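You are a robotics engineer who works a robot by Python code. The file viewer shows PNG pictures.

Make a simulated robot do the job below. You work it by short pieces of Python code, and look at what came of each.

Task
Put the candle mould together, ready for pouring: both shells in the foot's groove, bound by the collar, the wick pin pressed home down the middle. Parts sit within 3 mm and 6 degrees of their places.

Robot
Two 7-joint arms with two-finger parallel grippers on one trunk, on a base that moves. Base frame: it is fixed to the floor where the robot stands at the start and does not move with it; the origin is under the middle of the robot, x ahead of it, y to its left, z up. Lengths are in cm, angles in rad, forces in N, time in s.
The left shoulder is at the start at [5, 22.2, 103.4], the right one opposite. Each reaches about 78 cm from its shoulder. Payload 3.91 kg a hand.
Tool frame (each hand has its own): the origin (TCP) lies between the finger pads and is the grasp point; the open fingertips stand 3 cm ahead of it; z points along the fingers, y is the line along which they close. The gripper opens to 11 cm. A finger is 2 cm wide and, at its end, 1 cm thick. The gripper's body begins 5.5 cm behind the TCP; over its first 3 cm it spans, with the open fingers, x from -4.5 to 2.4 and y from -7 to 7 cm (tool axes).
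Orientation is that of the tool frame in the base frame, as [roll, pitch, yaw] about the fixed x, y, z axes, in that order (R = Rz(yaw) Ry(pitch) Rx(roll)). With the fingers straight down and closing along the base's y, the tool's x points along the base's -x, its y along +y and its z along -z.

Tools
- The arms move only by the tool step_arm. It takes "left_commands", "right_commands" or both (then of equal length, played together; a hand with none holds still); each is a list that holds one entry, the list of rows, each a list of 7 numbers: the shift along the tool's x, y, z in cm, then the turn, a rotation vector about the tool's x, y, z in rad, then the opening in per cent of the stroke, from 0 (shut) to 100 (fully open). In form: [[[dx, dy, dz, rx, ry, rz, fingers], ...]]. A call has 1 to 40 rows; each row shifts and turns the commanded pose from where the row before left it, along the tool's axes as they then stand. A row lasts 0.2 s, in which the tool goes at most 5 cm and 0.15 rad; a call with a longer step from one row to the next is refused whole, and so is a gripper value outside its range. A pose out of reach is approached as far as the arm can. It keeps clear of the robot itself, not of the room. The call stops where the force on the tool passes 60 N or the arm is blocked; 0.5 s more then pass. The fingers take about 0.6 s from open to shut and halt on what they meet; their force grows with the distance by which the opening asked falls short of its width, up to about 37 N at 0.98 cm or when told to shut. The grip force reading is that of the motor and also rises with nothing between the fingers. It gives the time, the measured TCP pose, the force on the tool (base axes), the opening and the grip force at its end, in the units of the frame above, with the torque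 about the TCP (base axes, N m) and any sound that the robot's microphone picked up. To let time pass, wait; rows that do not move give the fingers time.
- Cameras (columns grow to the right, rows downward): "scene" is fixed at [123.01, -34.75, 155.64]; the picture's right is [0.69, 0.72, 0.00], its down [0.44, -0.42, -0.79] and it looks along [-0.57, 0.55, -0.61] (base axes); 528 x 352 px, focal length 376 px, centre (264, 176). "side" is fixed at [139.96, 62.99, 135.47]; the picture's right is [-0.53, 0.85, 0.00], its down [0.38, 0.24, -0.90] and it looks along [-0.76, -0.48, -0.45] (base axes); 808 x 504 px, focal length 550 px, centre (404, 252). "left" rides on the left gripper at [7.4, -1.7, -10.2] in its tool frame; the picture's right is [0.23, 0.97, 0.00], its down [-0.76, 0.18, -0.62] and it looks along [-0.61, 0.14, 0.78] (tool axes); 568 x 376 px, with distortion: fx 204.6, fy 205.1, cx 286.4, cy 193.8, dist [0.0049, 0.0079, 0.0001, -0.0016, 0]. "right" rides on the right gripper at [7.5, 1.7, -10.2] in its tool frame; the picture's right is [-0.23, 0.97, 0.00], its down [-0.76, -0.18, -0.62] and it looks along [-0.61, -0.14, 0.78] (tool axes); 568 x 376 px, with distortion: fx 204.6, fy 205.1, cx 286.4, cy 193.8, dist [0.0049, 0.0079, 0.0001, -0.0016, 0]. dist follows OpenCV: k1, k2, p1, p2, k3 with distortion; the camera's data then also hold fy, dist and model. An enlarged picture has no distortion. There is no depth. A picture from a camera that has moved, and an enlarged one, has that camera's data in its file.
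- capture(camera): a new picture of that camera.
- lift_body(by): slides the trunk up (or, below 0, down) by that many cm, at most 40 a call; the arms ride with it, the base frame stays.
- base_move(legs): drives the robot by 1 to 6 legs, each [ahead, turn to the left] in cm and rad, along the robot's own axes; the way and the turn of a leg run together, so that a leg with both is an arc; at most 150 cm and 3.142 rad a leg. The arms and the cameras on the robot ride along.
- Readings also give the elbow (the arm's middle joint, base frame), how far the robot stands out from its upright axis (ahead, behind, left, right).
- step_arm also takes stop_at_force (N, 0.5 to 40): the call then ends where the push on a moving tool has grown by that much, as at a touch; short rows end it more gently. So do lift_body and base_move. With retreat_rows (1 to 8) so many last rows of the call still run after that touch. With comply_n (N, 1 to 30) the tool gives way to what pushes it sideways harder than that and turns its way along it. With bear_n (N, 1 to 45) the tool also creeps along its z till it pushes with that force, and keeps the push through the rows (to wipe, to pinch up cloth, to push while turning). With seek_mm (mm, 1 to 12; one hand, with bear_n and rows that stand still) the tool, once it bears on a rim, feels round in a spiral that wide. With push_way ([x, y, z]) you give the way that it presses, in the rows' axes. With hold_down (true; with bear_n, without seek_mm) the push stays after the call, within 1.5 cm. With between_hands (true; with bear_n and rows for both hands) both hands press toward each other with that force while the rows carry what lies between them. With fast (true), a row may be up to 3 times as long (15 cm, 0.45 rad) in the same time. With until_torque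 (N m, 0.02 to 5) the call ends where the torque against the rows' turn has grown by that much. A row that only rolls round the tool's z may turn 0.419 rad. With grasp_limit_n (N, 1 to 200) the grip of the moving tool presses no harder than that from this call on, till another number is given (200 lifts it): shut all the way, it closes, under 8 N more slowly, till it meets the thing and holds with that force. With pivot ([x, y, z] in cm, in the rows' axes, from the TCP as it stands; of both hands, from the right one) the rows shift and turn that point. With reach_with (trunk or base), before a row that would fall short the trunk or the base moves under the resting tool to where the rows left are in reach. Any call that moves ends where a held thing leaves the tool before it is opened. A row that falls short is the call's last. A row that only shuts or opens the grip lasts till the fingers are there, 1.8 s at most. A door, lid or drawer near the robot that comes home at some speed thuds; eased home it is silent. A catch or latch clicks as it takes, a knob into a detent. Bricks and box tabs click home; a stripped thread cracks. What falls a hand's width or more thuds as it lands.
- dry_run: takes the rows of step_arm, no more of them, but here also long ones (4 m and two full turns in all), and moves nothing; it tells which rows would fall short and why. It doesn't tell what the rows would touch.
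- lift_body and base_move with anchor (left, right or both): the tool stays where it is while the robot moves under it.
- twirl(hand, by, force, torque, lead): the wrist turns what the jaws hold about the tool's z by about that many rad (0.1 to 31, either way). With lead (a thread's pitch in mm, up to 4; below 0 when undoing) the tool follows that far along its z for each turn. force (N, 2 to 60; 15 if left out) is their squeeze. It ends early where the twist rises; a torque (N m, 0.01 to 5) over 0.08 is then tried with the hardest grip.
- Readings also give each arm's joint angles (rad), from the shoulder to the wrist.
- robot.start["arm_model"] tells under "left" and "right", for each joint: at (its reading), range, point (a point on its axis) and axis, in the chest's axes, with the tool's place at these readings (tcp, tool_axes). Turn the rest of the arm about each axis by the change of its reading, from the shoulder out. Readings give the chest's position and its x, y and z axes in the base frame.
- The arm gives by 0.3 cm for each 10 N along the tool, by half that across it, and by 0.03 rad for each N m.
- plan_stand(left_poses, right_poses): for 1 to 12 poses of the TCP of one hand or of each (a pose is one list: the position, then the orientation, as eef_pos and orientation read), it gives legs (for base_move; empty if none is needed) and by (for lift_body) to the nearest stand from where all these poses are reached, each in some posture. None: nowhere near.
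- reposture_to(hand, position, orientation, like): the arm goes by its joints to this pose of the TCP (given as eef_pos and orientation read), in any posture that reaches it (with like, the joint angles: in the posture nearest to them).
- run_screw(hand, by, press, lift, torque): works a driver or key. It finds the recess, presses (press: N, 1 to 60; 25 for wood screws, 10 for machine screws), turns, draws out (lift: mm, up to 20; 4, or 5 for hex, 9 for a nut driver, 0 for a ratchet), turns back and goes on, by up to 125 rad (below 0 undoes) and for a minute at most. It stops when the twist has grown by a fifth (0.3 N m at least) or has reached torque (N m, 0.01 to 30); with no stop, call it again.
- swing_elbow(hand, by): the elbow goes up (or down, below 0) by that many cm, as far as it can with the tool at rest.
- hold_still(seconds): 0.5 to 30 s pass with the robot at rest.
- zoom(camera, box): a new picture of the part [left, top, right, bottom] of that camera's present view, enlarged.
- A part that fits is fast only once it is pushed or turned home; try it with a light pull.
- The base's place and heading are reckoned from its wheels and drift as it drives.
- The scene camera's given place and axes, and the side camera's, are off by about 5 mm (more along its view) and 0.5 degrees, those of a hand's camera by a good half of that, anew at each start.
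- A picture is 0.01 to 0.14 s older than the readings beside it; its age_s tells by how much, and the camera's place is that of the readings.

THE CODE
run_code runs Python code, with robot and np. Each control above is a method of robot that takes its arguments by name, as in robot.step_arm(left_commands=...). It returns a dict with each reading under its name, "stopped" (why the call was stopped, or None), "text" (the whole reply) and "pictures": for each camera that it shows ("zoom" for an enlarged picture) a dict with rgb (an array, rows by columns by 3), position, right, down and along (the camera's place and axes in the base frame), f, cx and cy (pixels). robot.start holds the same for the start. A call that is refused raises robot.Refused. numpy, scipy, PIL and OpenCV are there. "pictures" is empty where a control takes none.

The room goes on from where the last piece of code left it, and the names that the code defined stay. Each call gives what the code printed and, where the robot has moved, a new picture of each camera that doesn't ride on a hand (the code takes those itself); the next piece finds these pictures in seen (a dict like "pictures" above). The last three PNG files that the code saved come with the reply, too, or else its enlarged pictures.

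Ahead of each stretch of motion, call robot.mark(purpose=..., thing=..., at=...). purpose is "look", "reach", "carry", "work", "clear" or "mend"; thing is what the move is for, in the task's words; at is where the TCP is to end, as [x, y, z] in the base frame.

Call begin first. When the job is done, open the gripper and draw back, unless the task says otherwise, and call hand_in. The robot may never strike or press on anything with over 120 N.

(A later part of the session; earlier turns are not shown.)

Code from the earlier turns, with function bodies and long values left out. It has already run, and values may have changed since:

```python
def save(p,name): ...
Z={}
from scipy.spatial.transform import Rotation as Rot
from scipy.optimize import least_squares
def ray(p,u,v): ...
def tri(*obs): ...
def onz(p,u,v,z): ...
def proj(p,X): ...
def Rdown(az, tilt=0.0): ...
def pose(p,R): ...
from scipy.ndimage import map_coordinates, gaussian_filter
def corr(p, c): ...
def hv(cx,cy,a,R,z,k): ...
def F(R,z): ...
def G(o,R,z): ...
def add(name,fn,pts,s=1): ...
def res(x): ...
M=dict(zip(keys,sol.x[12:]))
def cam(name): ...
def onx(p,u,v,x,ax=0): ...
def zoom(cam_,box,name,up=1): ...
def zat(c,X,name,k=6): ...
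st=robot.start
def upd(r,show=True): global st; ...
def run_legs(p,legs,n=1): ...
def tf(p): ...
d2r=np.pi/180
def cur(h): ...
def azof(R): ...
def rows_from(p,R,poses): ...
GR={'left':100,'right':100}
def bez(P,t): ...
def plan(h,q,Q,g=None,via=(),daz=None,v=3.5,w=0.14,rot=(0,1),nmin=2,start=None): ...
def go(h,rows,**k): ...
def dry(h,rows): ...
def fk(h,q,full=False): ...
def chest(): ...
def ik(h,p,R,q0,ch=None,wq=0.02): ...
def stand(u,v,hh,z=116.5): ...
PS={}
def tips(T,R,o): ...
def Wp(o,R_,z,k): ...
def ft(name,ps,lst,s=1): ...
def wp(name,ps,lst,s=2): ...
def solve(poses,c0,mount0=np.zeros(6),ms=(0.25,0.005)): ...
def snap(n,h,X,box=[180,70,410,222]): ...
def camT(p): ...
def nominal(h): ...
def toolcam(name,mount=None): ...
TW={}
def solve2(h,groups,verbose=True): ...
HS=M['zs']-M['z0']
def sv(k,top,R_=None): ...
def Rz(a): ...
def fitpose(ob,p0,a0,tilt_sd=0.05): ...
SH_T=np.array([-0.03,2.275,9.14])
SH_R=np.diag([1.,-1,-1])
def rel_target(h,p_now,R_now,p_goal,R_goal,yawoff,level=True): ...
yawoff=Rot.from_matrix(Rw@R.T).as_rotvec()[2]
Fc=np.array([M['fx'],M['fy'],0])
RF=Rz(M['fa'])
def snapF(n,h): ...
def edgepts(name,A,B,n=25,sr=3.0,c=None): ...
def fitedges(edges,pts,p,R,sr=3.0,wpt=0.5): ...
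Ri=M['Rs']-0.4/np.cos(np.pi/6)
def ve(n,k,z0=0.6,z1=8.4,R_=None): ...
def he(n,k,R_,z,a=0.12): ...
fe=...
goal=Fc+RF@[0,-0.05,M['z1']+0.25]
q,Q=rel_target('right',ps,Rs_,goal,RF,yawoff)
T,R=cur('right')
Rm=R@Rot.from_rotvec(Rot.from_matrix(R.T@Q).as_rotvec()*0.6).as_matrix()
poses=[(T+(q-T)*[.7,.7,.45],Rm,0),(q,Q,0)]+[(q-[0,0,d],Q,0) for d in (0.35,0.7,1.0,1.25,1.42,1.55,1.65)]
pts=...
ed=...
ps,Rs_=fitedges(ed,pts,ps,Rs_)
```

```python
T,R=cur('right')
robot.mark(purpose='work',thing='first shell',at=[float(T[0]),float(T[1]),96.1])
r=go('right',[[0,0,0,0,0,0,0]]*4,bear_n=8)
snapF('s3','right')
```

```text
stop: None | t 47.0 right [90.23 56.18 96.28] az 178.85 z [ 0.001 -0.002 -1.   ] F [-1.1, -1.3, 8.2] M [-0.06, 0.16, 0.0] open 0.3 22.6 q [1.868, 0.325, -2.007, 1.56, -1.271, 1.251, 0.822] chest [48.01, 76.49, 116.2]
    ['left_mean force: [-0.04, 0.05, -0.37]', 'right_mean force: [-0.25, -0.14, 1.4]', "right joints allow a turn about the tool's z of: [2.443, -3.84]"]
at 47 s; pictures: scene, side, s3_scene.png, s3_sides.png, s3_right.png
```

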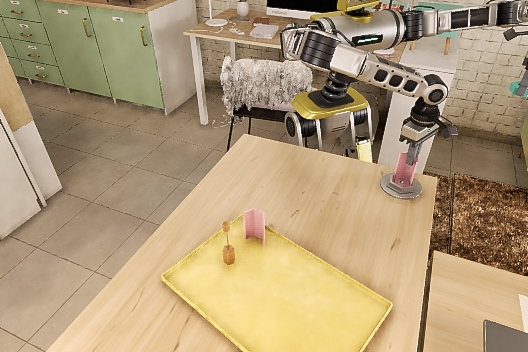

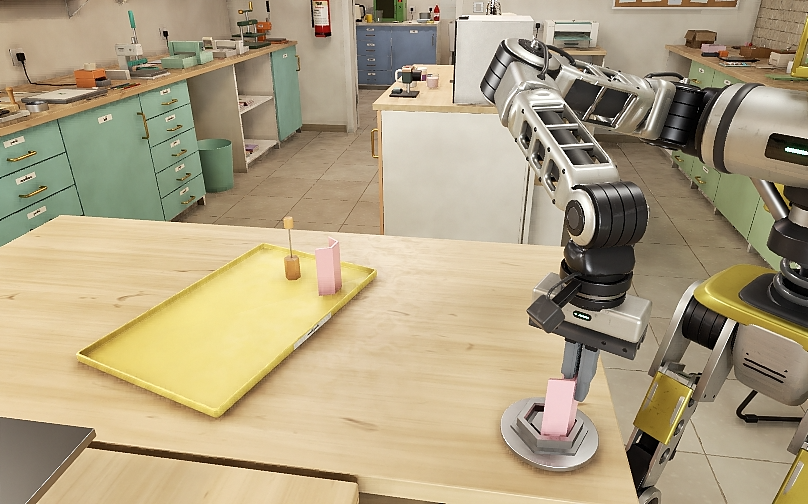

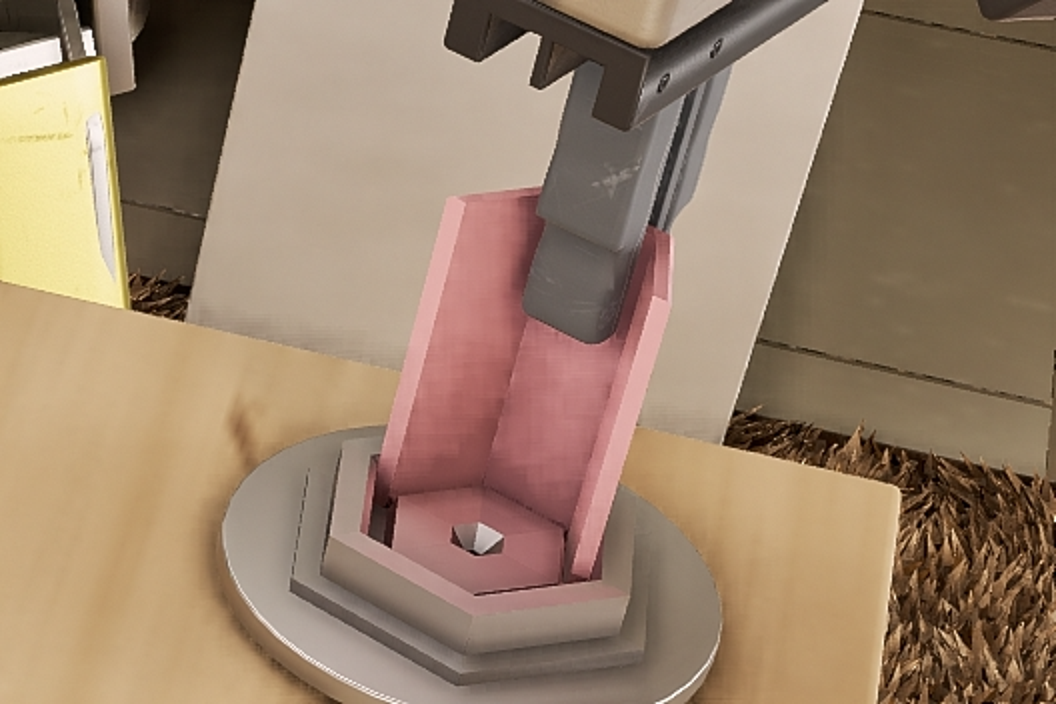

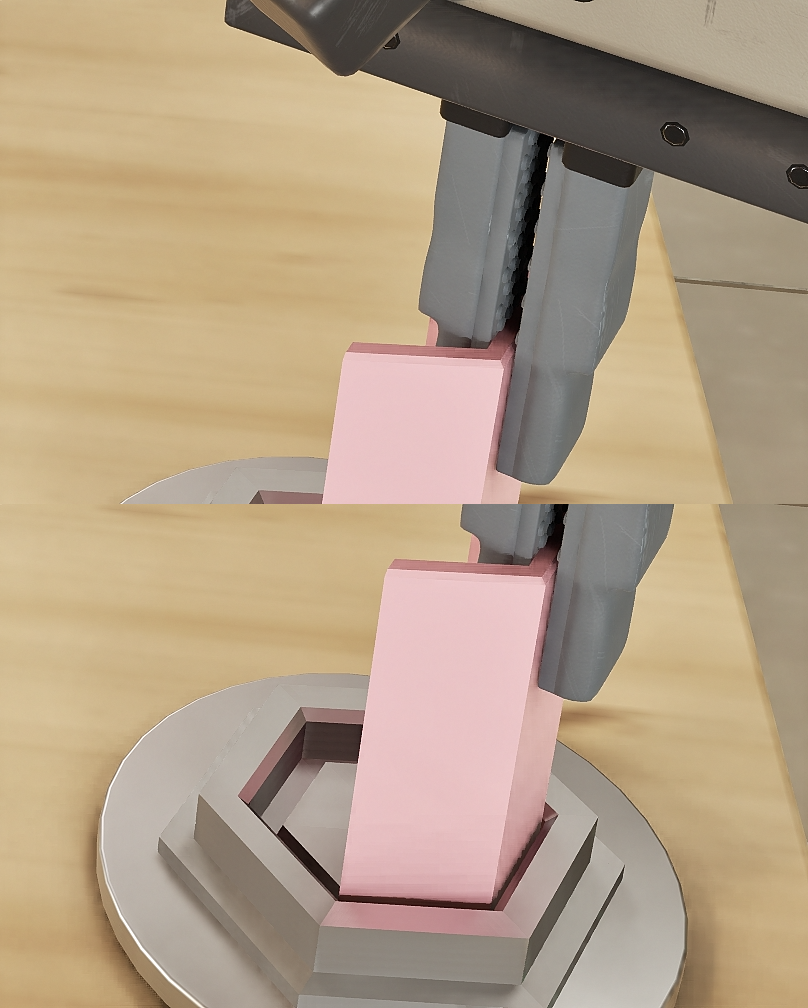

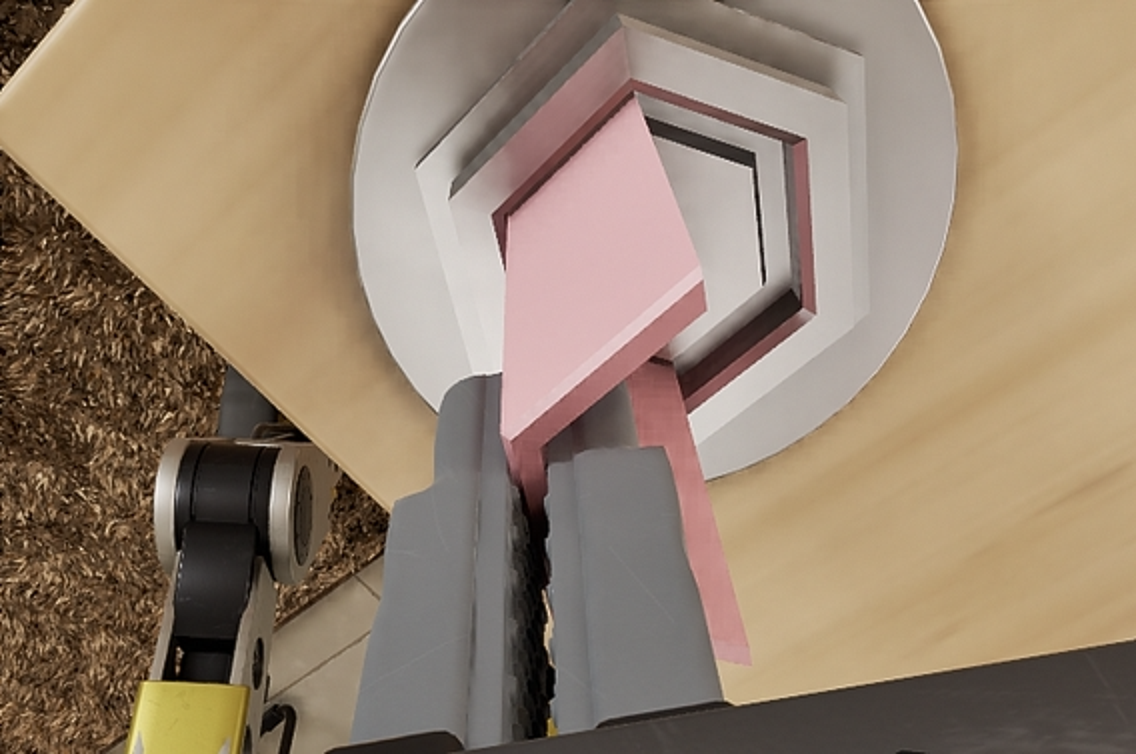

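```python
pts=[('s3t_side',sv(0,1),343,358),('s3t_side',sv(1,1),502,367),('s3_scene',sv(3,1),447,199),('s3_scene',sv(0,1),671,305),('s3_scene',sv(1,1),675,238)]
ed=[ve('s3_side',0,1.5),ve('s3_side',1,1.5),ve('s3_side',2,2,4.5),ve('s3_scene',0,1.5),ve('s3_scene',3,1.5),ve('s3_scene',3,1.5,R_=Ri),ve('s3_scene',0,1.5,R_=Ri)]
ps,Rs_=fitedges(ed,pts,ps-[0,-0.03,1.0],Rs_,sr=4);print(M['z4'])
```

```text
edge res [(25, -1.28), (25, 0.7), (23, 0.26), (25, 0.68), (25, -0.77), (25, -0.5), (25, 0.31)]
in foot frame [-0.007 -0.006 87.563] yaw -0.05 axis [-0.001 -0.001  1.   ]
87.447855639779
at 47 s; pictures: none, as the robot has not moved
```

```python
T,R=cur('right');Rw=Rs_@SH_R.T;Tw=ps-Rw@SH_T
yawoff=-1.58*d2r;REF=(np.array([90.2,56.08,96.25]),Tw)
def toR(X): return REF[0]+Rz(-yawoff)@(np.array(X)-REF[1])
nA=M['aa']+np.pi/2; gA=np.array([M['ax']+2.275*np.cos(nA),M['ay']+2.275*np.sin(nA),M['zs']+0.17])
t=toR(gA);azA=M['aa']-yawoff+np.pi;print(Tw,t,azA/d2r)
robot.mark(purpose='clear',thing='first shell',at=[float(x) for x in T+[0,0,4.2]])
up=rows_from(T,R,[(T,R,15),(T+[0,0,0.5],R,15),(T+[0,0,2],R,15),(T+[0,0,4.2],R,15)])
GR['right']=15
rows=plan('right',[t[0],t[1],100.3],Rdown(azA),g=17,via=[T+[0,0,10],[t[0],t[1],108]],start=(T+[0,0,4.2],R),v=4.8)
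dry('right',up+rows)
```

```text
[88.774 53.116 96.706] [78.044 10.546 95.29 ] 196.86120341653017
22 every row is in reach
at 47 s; pictures: scene, side
```

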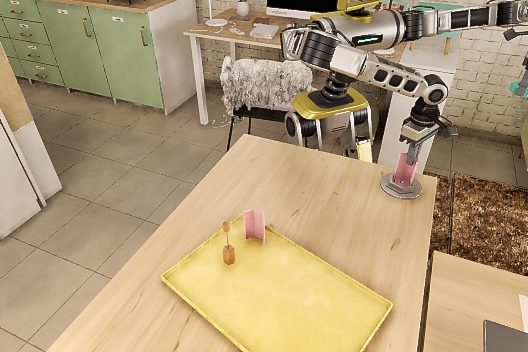

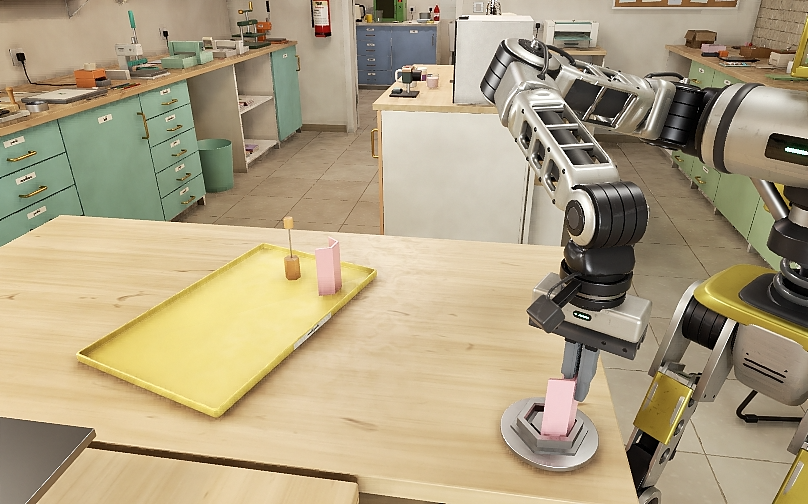

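```python
r=go('right',up)
robot.mark(purpose='reach',thing='second shell',at=[float(t[0]),float(t[1]),95.45])
T,R=cur('right')
rows=plan('right',[t[0],t[1],100.3],Rdown(azA),g=18,via=[T+[0,-1,4],[t[0],t[1]+1,106]],v=4.8)
r=go('right',rows)
snap('a1','right',gA+[0,0,1])
```

```text
stop: None | t 48.5 right [ 90.18  55.96 100.02] az 178.85 z [ 0.001 -0.004 -1.   ] F [0.2, -0.3, 1.1] M [0.02, 0.0, -0.01] open 1.63 0.2 q [1.929, 0.34, -1.963, 1.562, -1.222, 1.323, 0.808] chest [48.15, 76.41, 116.23]
    ["right joints allow a turn about the tool's z of: [2.443, -3.84]"]
stop: None | t 52.4 right [78.18 10.62 99.94] az -162.70 z [-0.     0.007 -1.   ] F [-0.3, 0.2, -0.1] M [-0.04, 0.01, -0.03] open 1.92 0.1 q [1.873, 1.035, -2.026, 0.929, -1.328, 1.513, -0.773] chest [48.16, 76.4, 116.27]
    ["right joints allow a turn about the tool's z of: [3.84, -2.094]"]
at 52 s; pictures: scene, side, a1_side.png, a1_scene.png, a1_right.png
```

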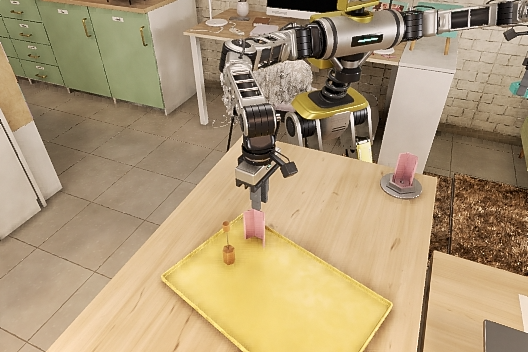

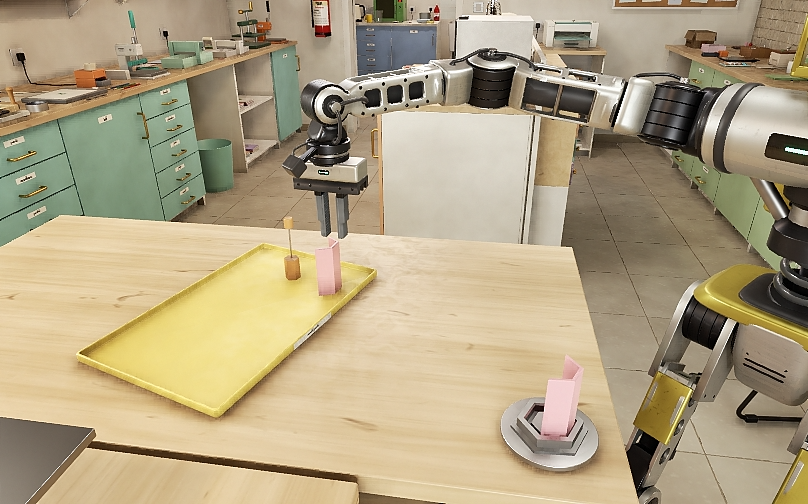

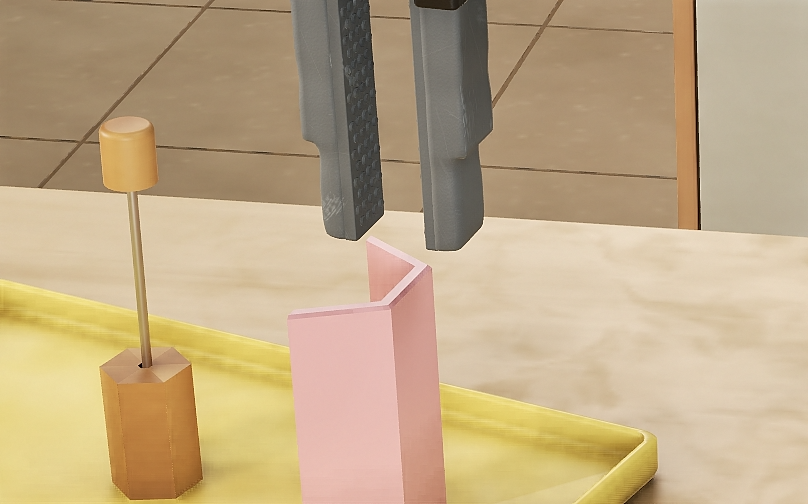

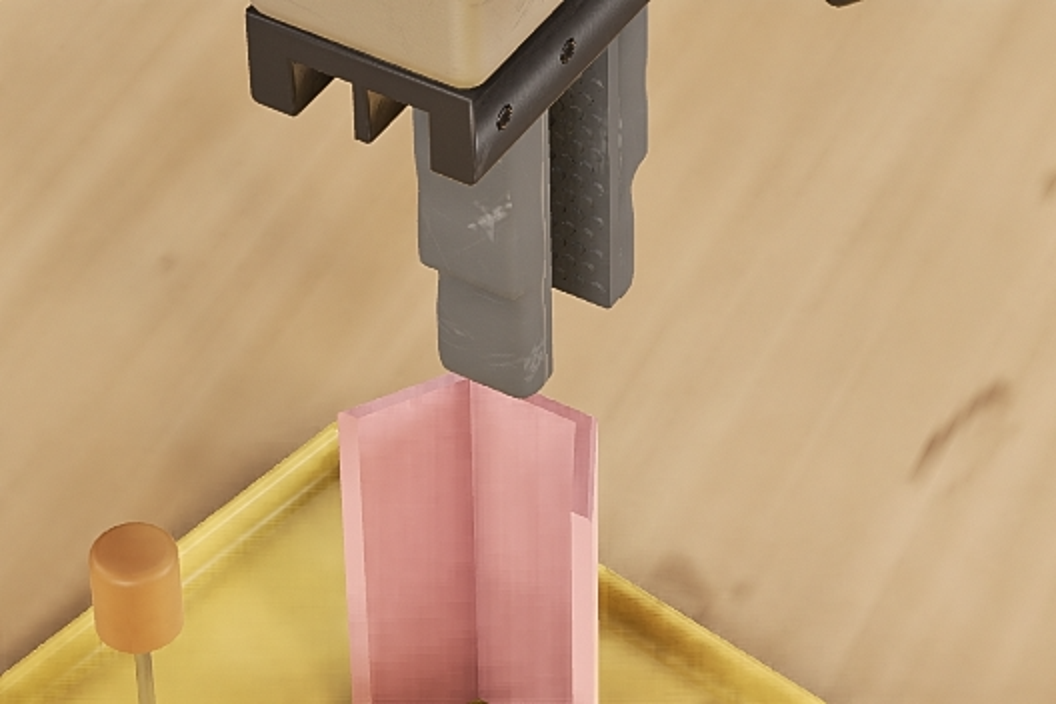

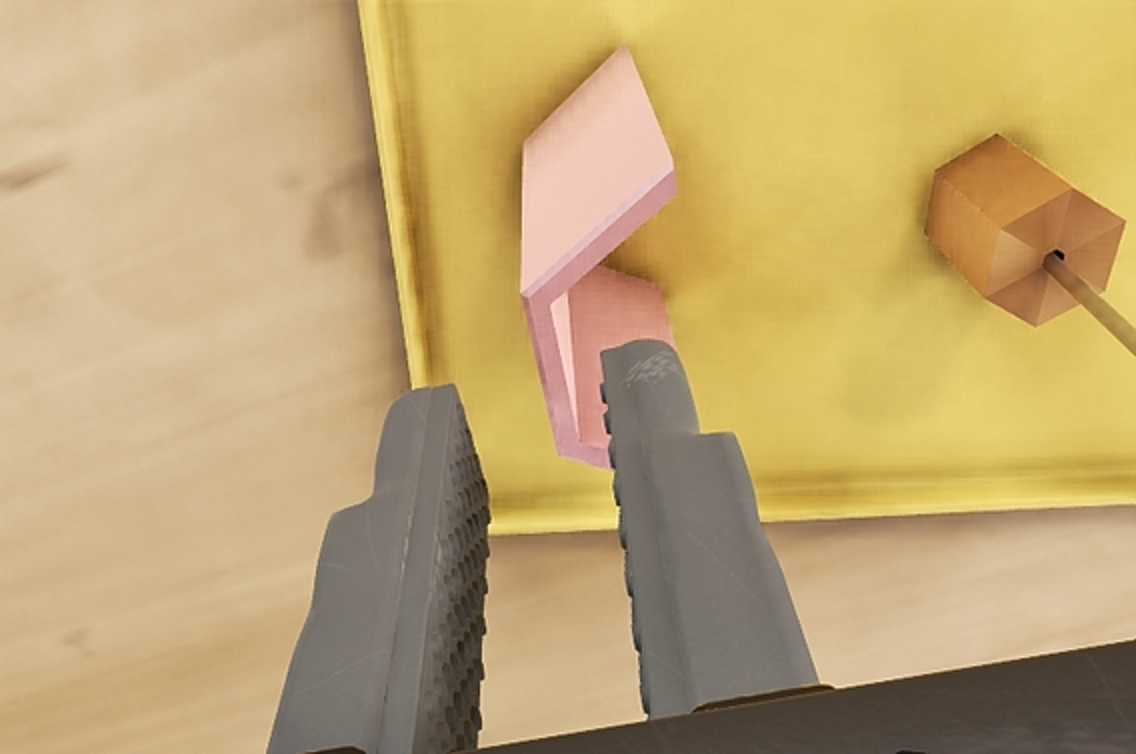

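```python
ft('a1_side','a1',[(1,1,357,241),(1,-1,384,213),(-1,1,426,249)])
ft('a1_scene','a1',[(-1,1,610,308),(1,1,553,372)],2)
ft('a1_right','a1',[(-1,1,453,383),(-1,-1,489,490),(1,1,600,351)],2)
wp('a1_right','a1',[(Wp('a','Rs','z0',0),625,44),(Wp('a','Rs','z0',1),524,144),(Wp('a','Rs','zs',0),673,156),(Wp('a','Rs','zs',1),521,293),(Wp('a','Rs','zs',2),558,454),([M['px'],M['py'],M['zh']],1054,261)])
solve2('right',[['r0'],['q1','q2'],['a1']])
Tw,Rw=TW['a1'];T,R=cur('right')
print(Rw.T@(gA-Tw))
pc=toolcam('a1_right');zz=(Rw.T@(gA-Tw))[2]
for uv in [(677,192),(550,303),(580,441)]: print(onz(pc,uv[0]/2,uv[1]/2,zz))
def viaW(h,ps_,pW,RW):
    Tw,Rw=TW[ps_];T,R=PS[ps_];return T+R@Rw.T@(np.array(pW)-Tw),R@Rw.T@RW
q,Q=viaW('right','a1',gA+[0,0,0.17],Rdown(M['aa']+np.pi));print(q,azof(Q)/d2r,Q[:,2])
assert np.linalg.norm((q-T)[:2])<0.6
rows=plan('right',q,Q,g=14,v=1.6,via=[q+[0,0,2.5]])
r=go('right',rows)
zoom('right',[180,70,410,222],'a2_right',2);
```

```text
mount [-0.513 -0.318 -0.152] [-0.038 -0.075  0.191] e,w [0.085 0.927] rms 0.6332153899609071
  r0 off [0. 0. 0.] [-0.  0.  0.] T [ 39.4   -8.5  113.44] az -0.03 [-0.001 -0.    -1.   ]
  q1 off [-0.057 -0.758  0.392] [0.05  0.027 0.206] T [ 87.393   9.202 101.422] az -121.52 [ 0.002 -0.    -1.   ]
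  q2 off [ 0.016 -0.601  0.339] [ 0.027 -0.013  0.098] T [87.526  9.269 95.929] az -121.52 [ 0.    -0.003 -1.   ]
  a1 off [-2.706 -2.482  0.499] [-0.048 -0.011 -1.515] T [ 75.474   8.138 100.439] az -164.21 [ 0.     0.006 -1.   ]
   a1_right [78.72   6.492 95.576] [-1.34   1.881]
[-0.167  0.194  4.692]
[2.261 2.514 4.692]
[1.093 0.412 4.692]
[-1.333  0.39   4.692]
[78.078 10.417 95.417] -163.2041999004606 [-0.     0.001 -1.   ]
stop: None | t 54.0 right [78.2  10.32 95.85] az -163.27 z [-0.007 -0.002 -1.   ] F [0.6, -0.2, -0.1] M [0.0, 0.0, 0.0] open 1.62 0.0 q [1.772, 1.031, -2.025, 0.92, -1.321, 1.417, -0.77] chest [48.15, 76.41, 116.27]
    ["right joints allow a turn about the tool's z of: [3.84, -2.094]"]
at 54 s; pictures: scene, side, a2_right.png
```

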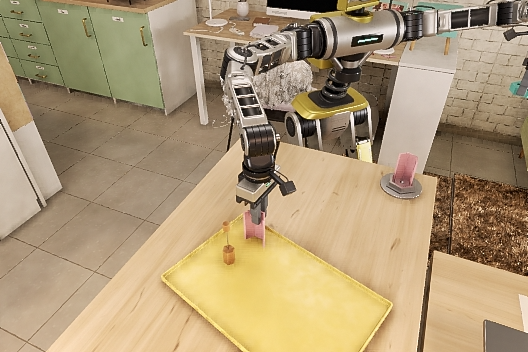

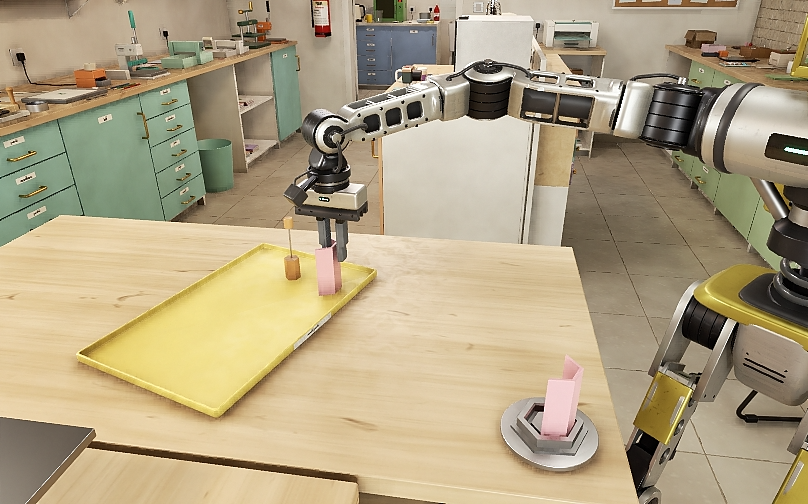

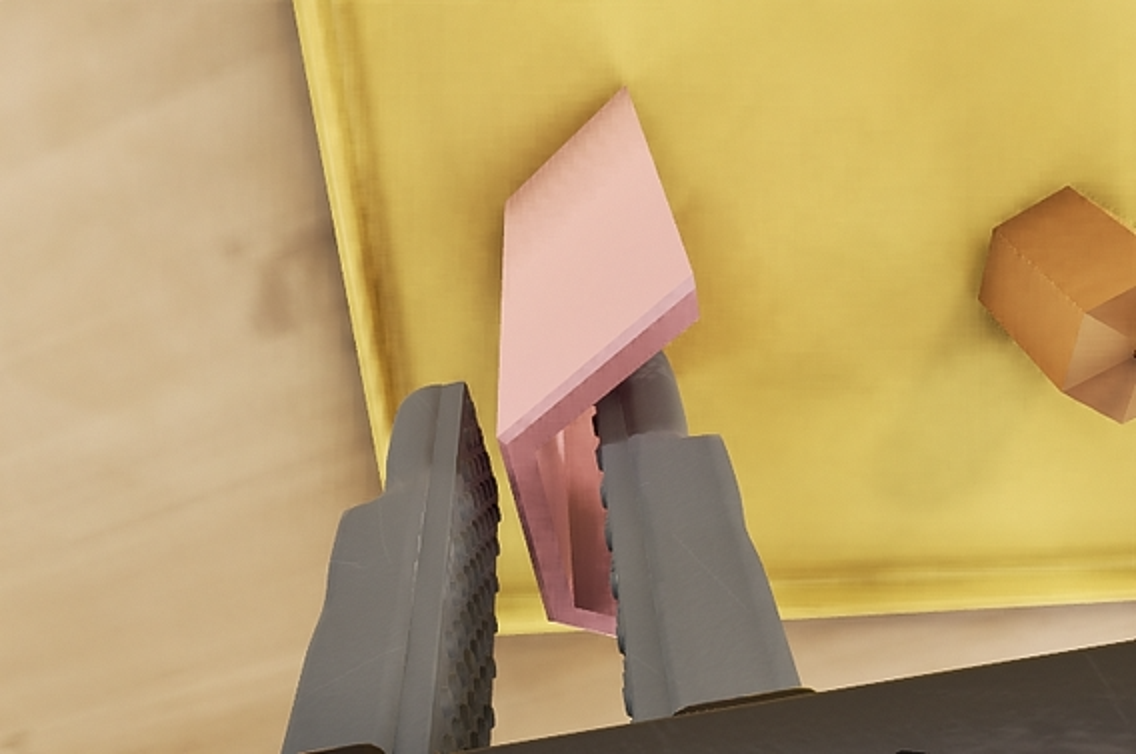

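```python
r=go('right',[[-0.06,-0.05,0,0,0,0,9],[0,0,0,0,0,0,0]],grasp_limit_n=25)
assert 0.1<st['right_opening']<0.6
T,R=cur('right')
RG=RF@Rz(np.pi);goal=Fc+RF@[0,-1.0,M['z1']+0.9]
Q=Rz(-yawoff)@RG@SH_R.T;q=toR(goal)-Q@SH_T;print(q,azof(Q)/d2r)
robot.mark(purpose='carry',thing='second shell',at=[float(q[0]),float(q[1]+1),96.25])
rows=plan('right',q,Q,via=[T+[0,0,7],T+[2,8,9],q+[-1,-10,2],q+[0,-3,0.3]],daz=(azof(Q)-azof(R))%(2*np.pi),w=0.149,rot=(0.06,0.9))
dry('right',rows)
r=go('right',rows)
snapF('b1','right')
```

```text
stop: None | t 55.1 right [78.08 10.42 95.62] az -163.21 z [-0.008 -0.003 -1.   ] F [-0.3, 0.0, -0.3] M [0.0, 0.0, 0.04] open 0.32 37.1 q [1.773, 1.037, -2.026, 0.93, -1.323, 1.417, -0.766] chest [48.15, 76.41, 116.27]
    ["right joints allow a turn about the tool's z of: [3.84, -2.094]"]
[90.038 50.55  98.25 ] -1.1954322717972024
26 every row is in reach
stop: None | t 60.5 right [90.04 50.59 98.38] az -1.29 z [ 0.005  0.001 -1.   ] F [-0.1, -0.2, -0.5] M [0.0, 0.01, -0.01] open 0.34 23.5 q [1.794, 0.499, -1.848, 1.571, -1.375, 1.4, -2.414] chest [48.2, 76.46, 116.27]
    ["right joints allow a turn about the tool's z of: [5.585, -0.524]"]
at 61 s; pictures: scene, side, b1_scene.png, b1_sides.png, b1_right.png
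```

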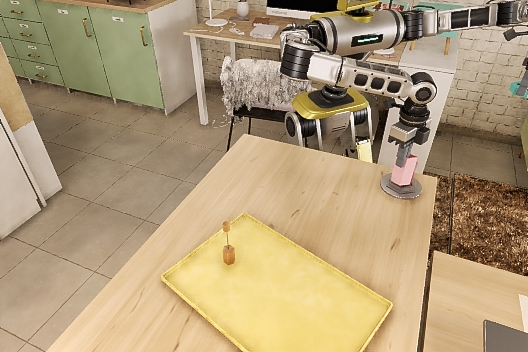

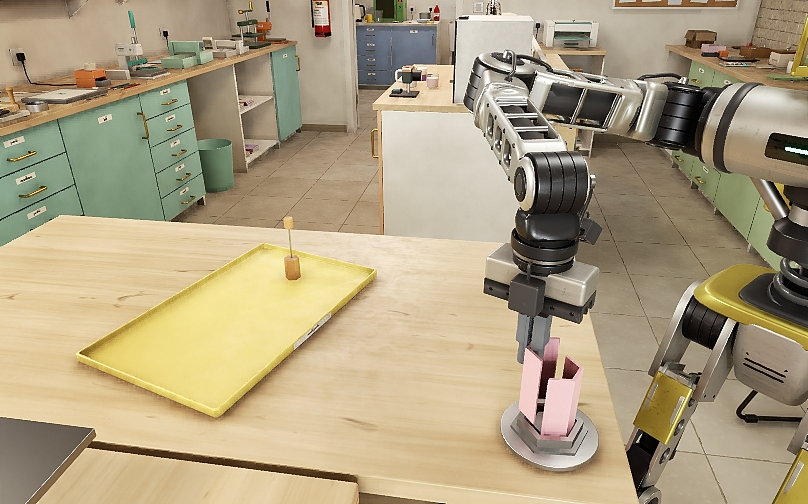

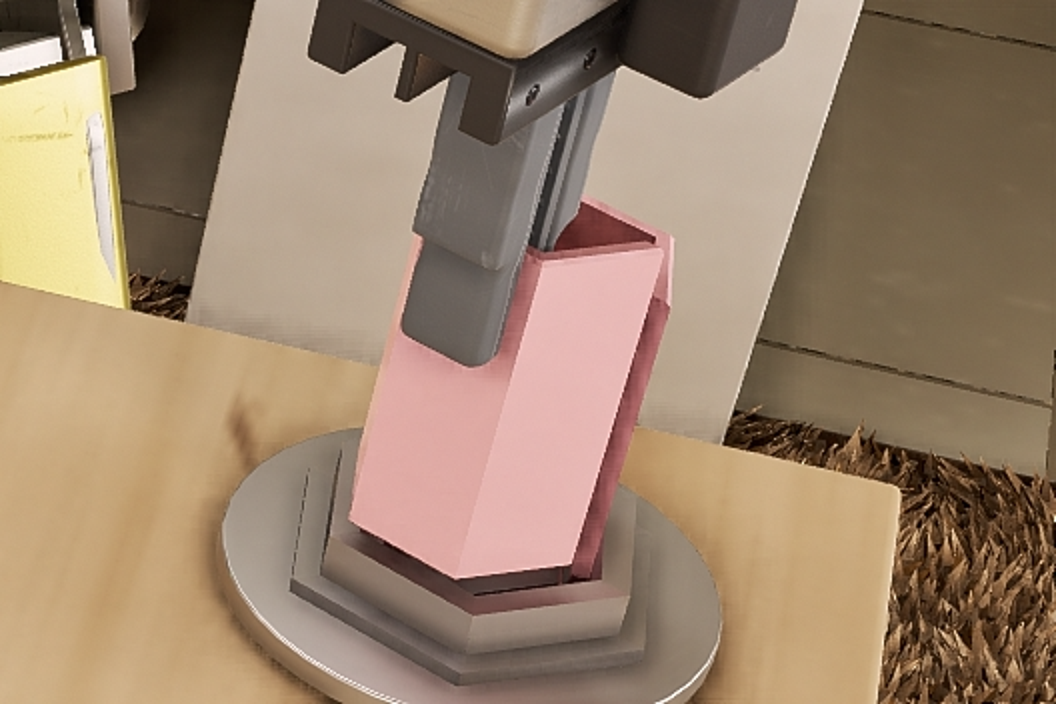

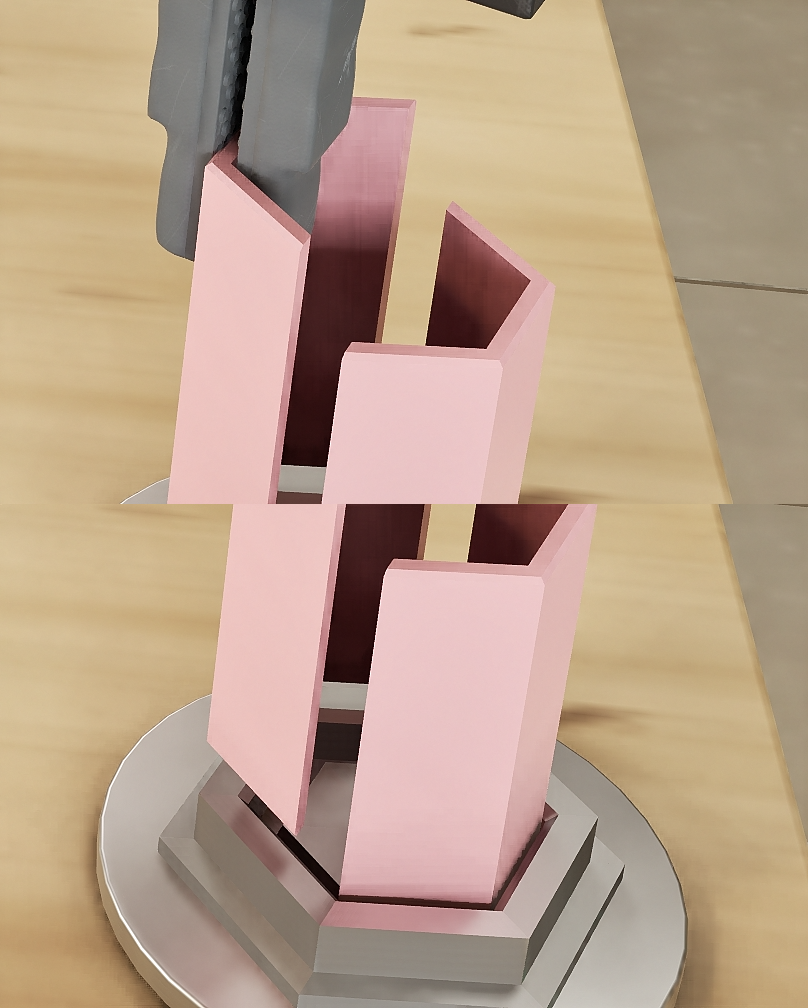

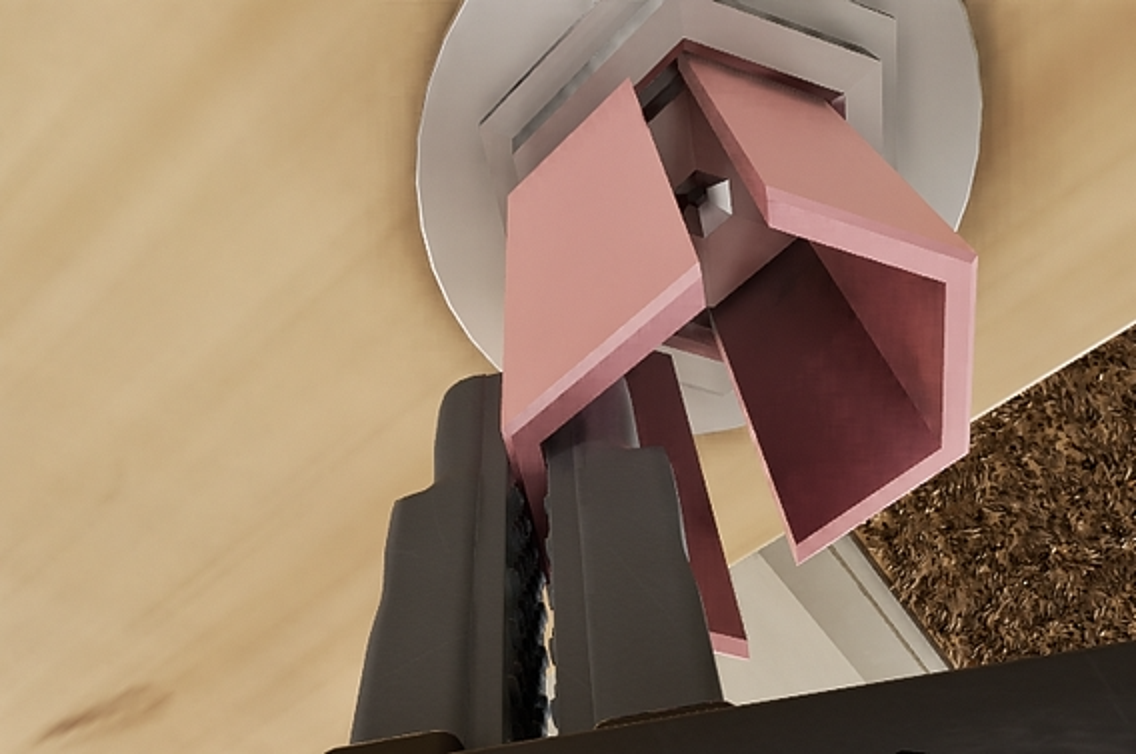

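```python
pts=[('b1t_side',sv(0,1),415,104),('b1t_side',sv(2,1),205,168),('b1t_side',sv(3,1),302,250),('b1_side',sv(2,0),208,236),('b1_side',sv(3,0),296,331),
 ('b1_scene',sv(2,1),542,266),('b1_scene',sv(3,1),664,251),('b1_scene',sv(1,0),349,519),('b1_scene',sv(2,0),455,579),('b1_scene',sv(3,0),571,564)]
p2,R2=fitpose(pts,goal,M['fa']+np.pi)
ed=[ve('b1t_side',2),ve('b1t_side',3),ve('b1t_side',0,3,8.4),ve('b1t_side',3,R_=Ri),ve('b1_side',2),ve('b1_side',3),ve('b1_scene',2),ve('b1_scene',3),ve('b1_scene',1,0.6,5.5)]
p2,R2=fitedges(ed,pts,p2,R2)
pts=[('b1t_side',sv(0,1),343,358),('b1t_side',sv(1,1),502,367),('b1t_side',sv(2,1),554,287),('b1_scene',sv(1,1),675,238)]
ed=[ve('b1_side',0,1.5),ve('b1_side',1,1.5),ve('b1_side',2,2,8),ve('b1t_side',3,5,8.4,R_=Ri),ve('b1_scene',0,1.5)]
p1,R1=fitedges(ed,pts,ps,Rs_)
```

```text
pose [88.532 49.795 89.495] yaw 177.24 axis [-0. -0.  1.] res [ 0.5 -2.6  1.7 -1.3 -1.   1.6  0.1  2.  -0.8 -0.2  0.3  0.5 -0.3  0.9  0.3  0.6  0.1 -0.2 -0.5 -0.1]
edge res [(24, -1.3), (17, 0.12), (25, 0.3), (18, 0.46), (16, -1.18), (23, 0.33), (25, -0.24), (25, 0.37), (12, -0.89)]
in foot frame [-0.049 -1.076 89.503] yaw 179.68 axis [0.001 0.002 1.   ]
edge res [(25, -0.97), (25, 0.78), (25, 0.7), (21, -0.6), (23, -0.08)]
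in foot frame [ 0.019  0.001 87.568] yaw -0.19 axis [-0.001 -0.003  1.   ]
at 61 s; pictures: none, as the robot has not moved
```

```python
R2=Rz(0.15*d2r)@R2
goal=Fc+RF@[0,-0.06,M['z1']+0.15]
q,Q=rel_target('right',p2,R2,goal,RG,yawoff);print(q,azof(Q)/d2r,Q[:,2])
T,R=cur('right')
poses=[(T+(q-T)*[.45,.45,.15],Q,0),(T+(q-T)*[.85,.85,.45],Q,0),(q,Q,0),(q-[0,0,0.3],Q,0)]
r=go('right',rows_from(T,R,poses),stop_at_force=8)
assert r['stopped'] is None
robot.mark(purpose='work',thing='second shell',at=[float(q[0]),float(q[1]),96.4])
r=go('right',[[0,0,0,0,0,0,0]]*5,bear_n=8)
snapF('b2','right')
```

```text
[90.11  51.588 97.689] -1.1256747306249852 [ 0.006  0.003 -1.   ]
stop: None | t 61.8 right [90.06 51.44 97.34] az -1.41 z [ 0.005  0.001 -1.   ] F [0.2, -1.4, -0.5] M [0.0, 0.01, 0.02] open 0.34 23.7 q [1.777, 0.476, -1.852, 1.571, -1.388, 1.382, -2.388] chest [48.2, 76.46, 116.27]
    ["right joints allow a turn about the tool's z of: [5.585, -0.524]"]
stop: None | t 63.0 right [90.1  51.53 96.39] az -1.35 z [ 0.008  0.    -1.   ] F [-1.8, -1.1, 8.5] M [-0.02, 0.07, 0.01] open 0.34 22.5 q [1.758, 0.473, -1.859, 1.569, -1.405, 1.367, -2.386] chest [48.1, 76.55, 116.17]
    ['left_mean force: [0.09, 0.02, -0.27]', 'right_mean force: [-0.47, -0.17, 1.99]', "right joints allow a turn about the tool's z of: [5.585, -0.524]"]
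at 63 s; pictures: scene, side, b2_scene.png, b2_sides.png, b2_right.png
```

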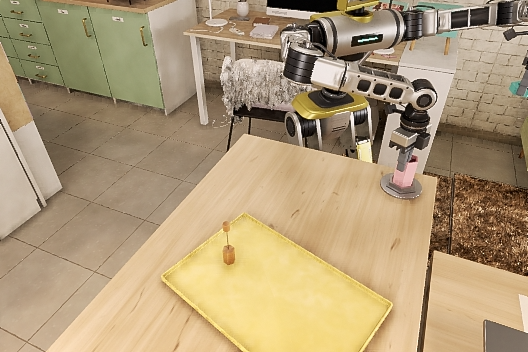

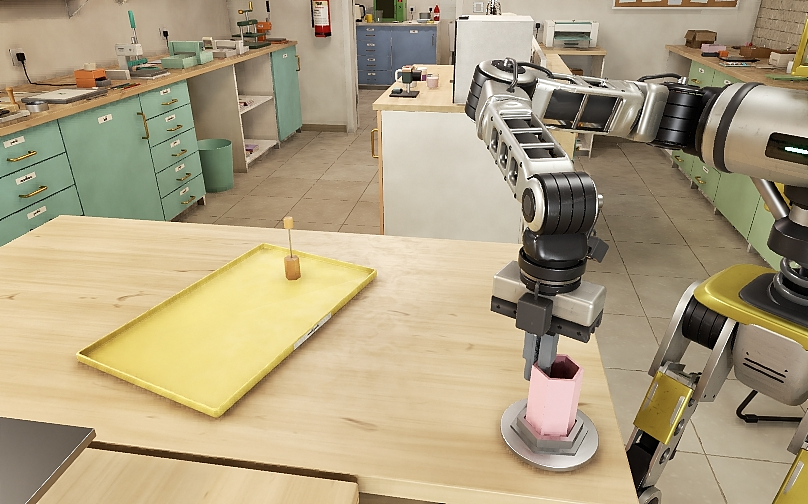

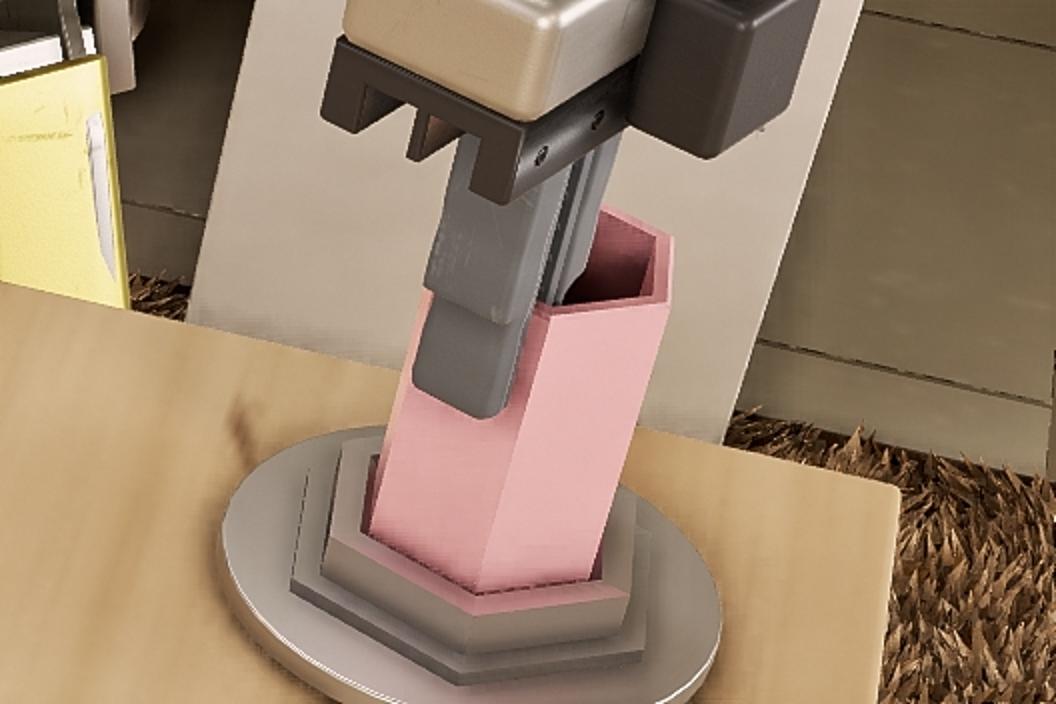

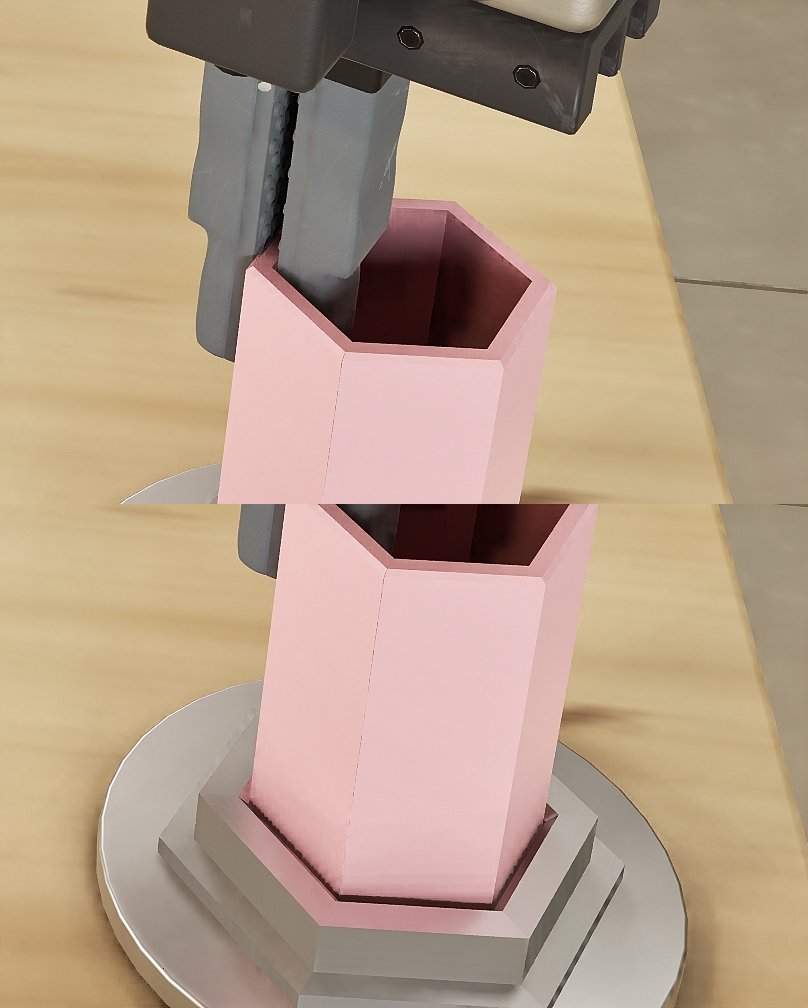

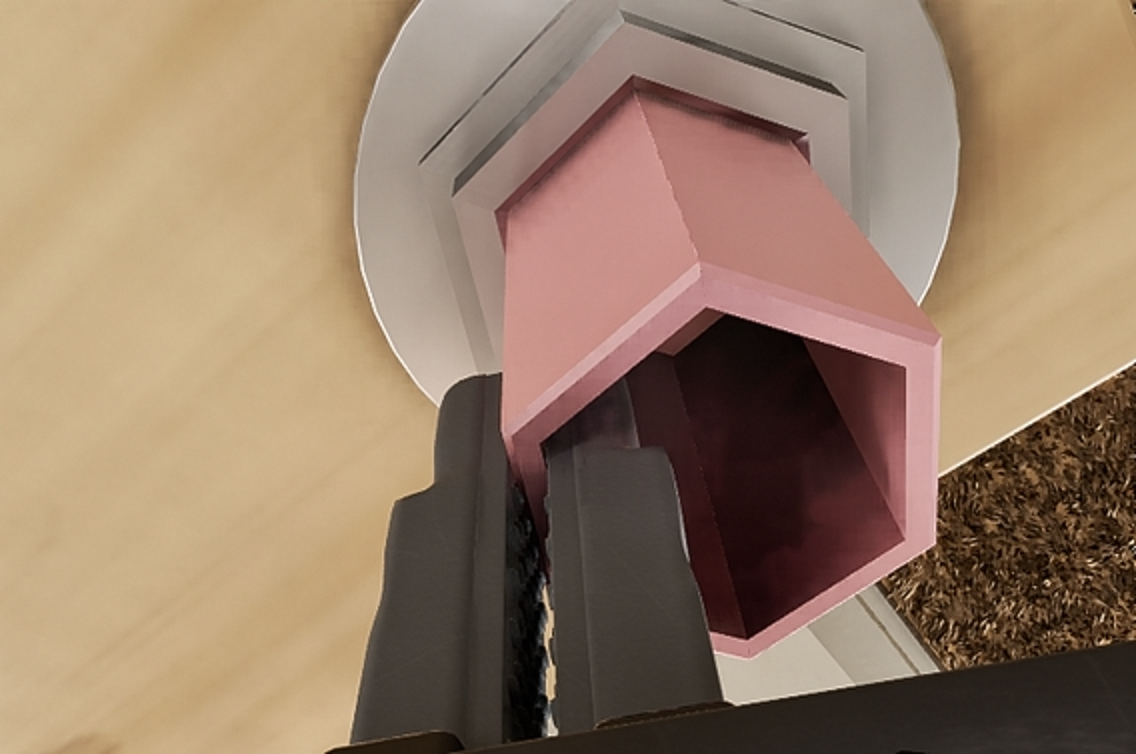

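```python
kt,e1=tri((cam('a1_side'),126,124),(cam('a1_scene'),134/2,551/2));print('knob top',kt,e1)
kt2,e1=tri((cam('pin_side'),378,568-504),(cam('pin_scene'),506/2,114/2));print('knob top',kt2,e1)
T,R=cur('right')
robot.mark(purpose='clear',thing='second shell',at=[float(x) for x in T+[0,0,4.2]])
up=rows_from(T,R,[(T+[0,0,0.2],R,14),(T+[0,0,0.25],R,14),(T+[0,0,0.8],R,14),(T+[0,0,2.4],R,14),(T+[0,0,4.6],R,14)])
up=[[0,0,0,0,0,0,14]]+rows_from(T,R,[(T+[0,0,0.7],R,14),(T+[0,0,2.4],R,14),(T+[0,0,4.6],R,14)])
r=go('right',up)
zat('side',Fc+[0,0,94],'b3',5)
TILT=0.38
RP=Rdown(-66*d2r,TILT);kR=toR(kt)
gp=kR-[0,0,1.4]-RP@[0,0,3]
hover=gp-RP@[0,0,3.5]
T,R=cur('right')
rr=plan('right',hover,RP,g=36,via=[T+[0,-2,4],hover-RP@[0,0,5]],v=4.8)
CO_T=np.array([0.12,0,3.38]);CO_R=np.diag([-1.,1,-1])
ZT=96.53
QL=Rz(-yawoff)@RF@CO_R.T;qL=toR(Fc+[0,0,ZT+1.6])-QL@CO_T
rl=plan('left',qL,QL,via=[qL+[0,0,9]],nmin=len(rr),v=4.8)
print(len(rr),len(rl),gp,qL,robot.dry_run(left_commands=[rl],right_commands=[rr])['text'])
```

```text
knob top [75.838 -1.893 98.593] [0.03, 0.03]
knob top [75.821 -1.885 98.591] [0.03, 0.03]
stop: None | t 64.5 right [ 90.18  51.45 100.69] az -1.24 z [ 0.008  0.    -1.   ] F [0.1, -0.1, 0.3] M [-0.01, -0.03, 0.01] open 1.52 0.1 q [1.822, 0.482, -1.812, 1.566, -1.351, 1.447, -2.396] chest [48.16, 76.48, 116.15]
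    ["right joints allow a turn about the tool's z of: [5.585, -0.524]"]
19 19 [78.333  1.752 99.523] [ 90.256  53.821 101.054] every row is in reach
at 64 s; pictures: scene, side, b3_side.png
```

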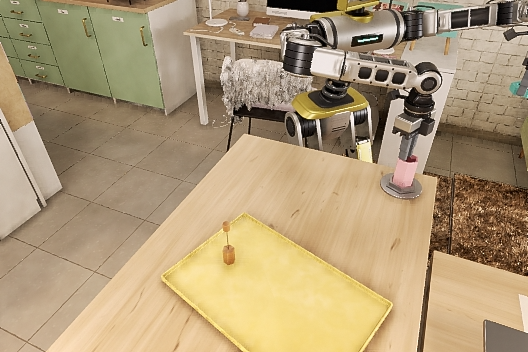

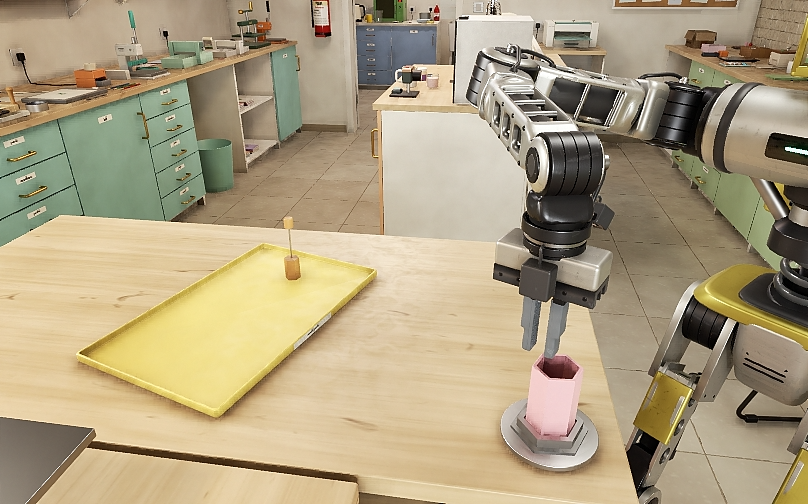

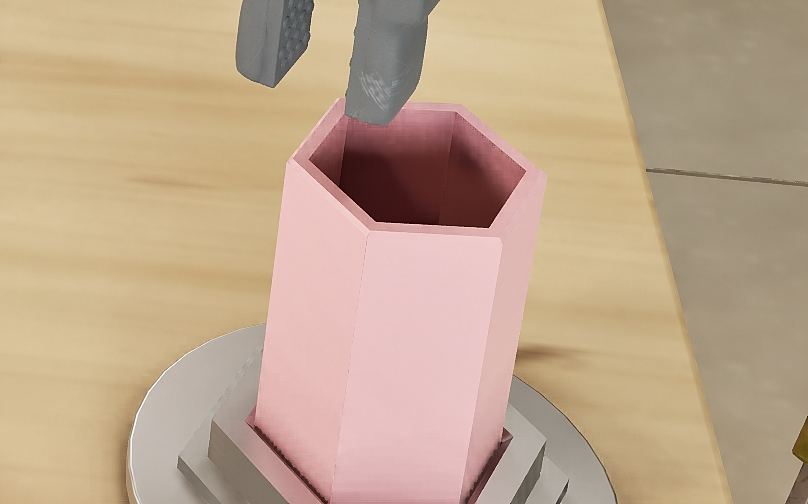

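```python
robot.mark(purpose='carry',thing='collar',at=[float(qL[0]),float(qL[1]),97.9])
r=upd(robot.step_arm(left_commands=[rl],right_commands=[rr]));GR['right']=rr[-1][6]
snapF('c1','left')
```

```text
stopped: None | t 68.7
left [90.26, 53.71, 101.08] [-3.138, 0.003, 3.121] F [-0.3, 0.5, -0.4] M [-0.01, -0.03, 0.0] open 5.82 24.8 q [1.695, -0.087, -1.625, 1.091, -1.433, 1.567, -1.665] elb [85.96, 82.1, 119.72]
right [77.9, 2.75, 102.61] [3.14, 0.38, 1.995] F [-0.9, 0.2, 0.9] M [-0.01, 0.01, -0.02] open 4.06 0.2 q [1.881, 1.136, -1.941, 0.99, -1.653, 1.271, -2.452] elb [50.51, 24.55, 119.9]
base [47.85, 76.68, -0.322] chest [48.17, 76.48, 116.15] out [55.8, 29.3, 29.3, 64.3]
at 69 s; pictures: scene, side, c1_scene.png, c1_sides.png, c1_left.png
```

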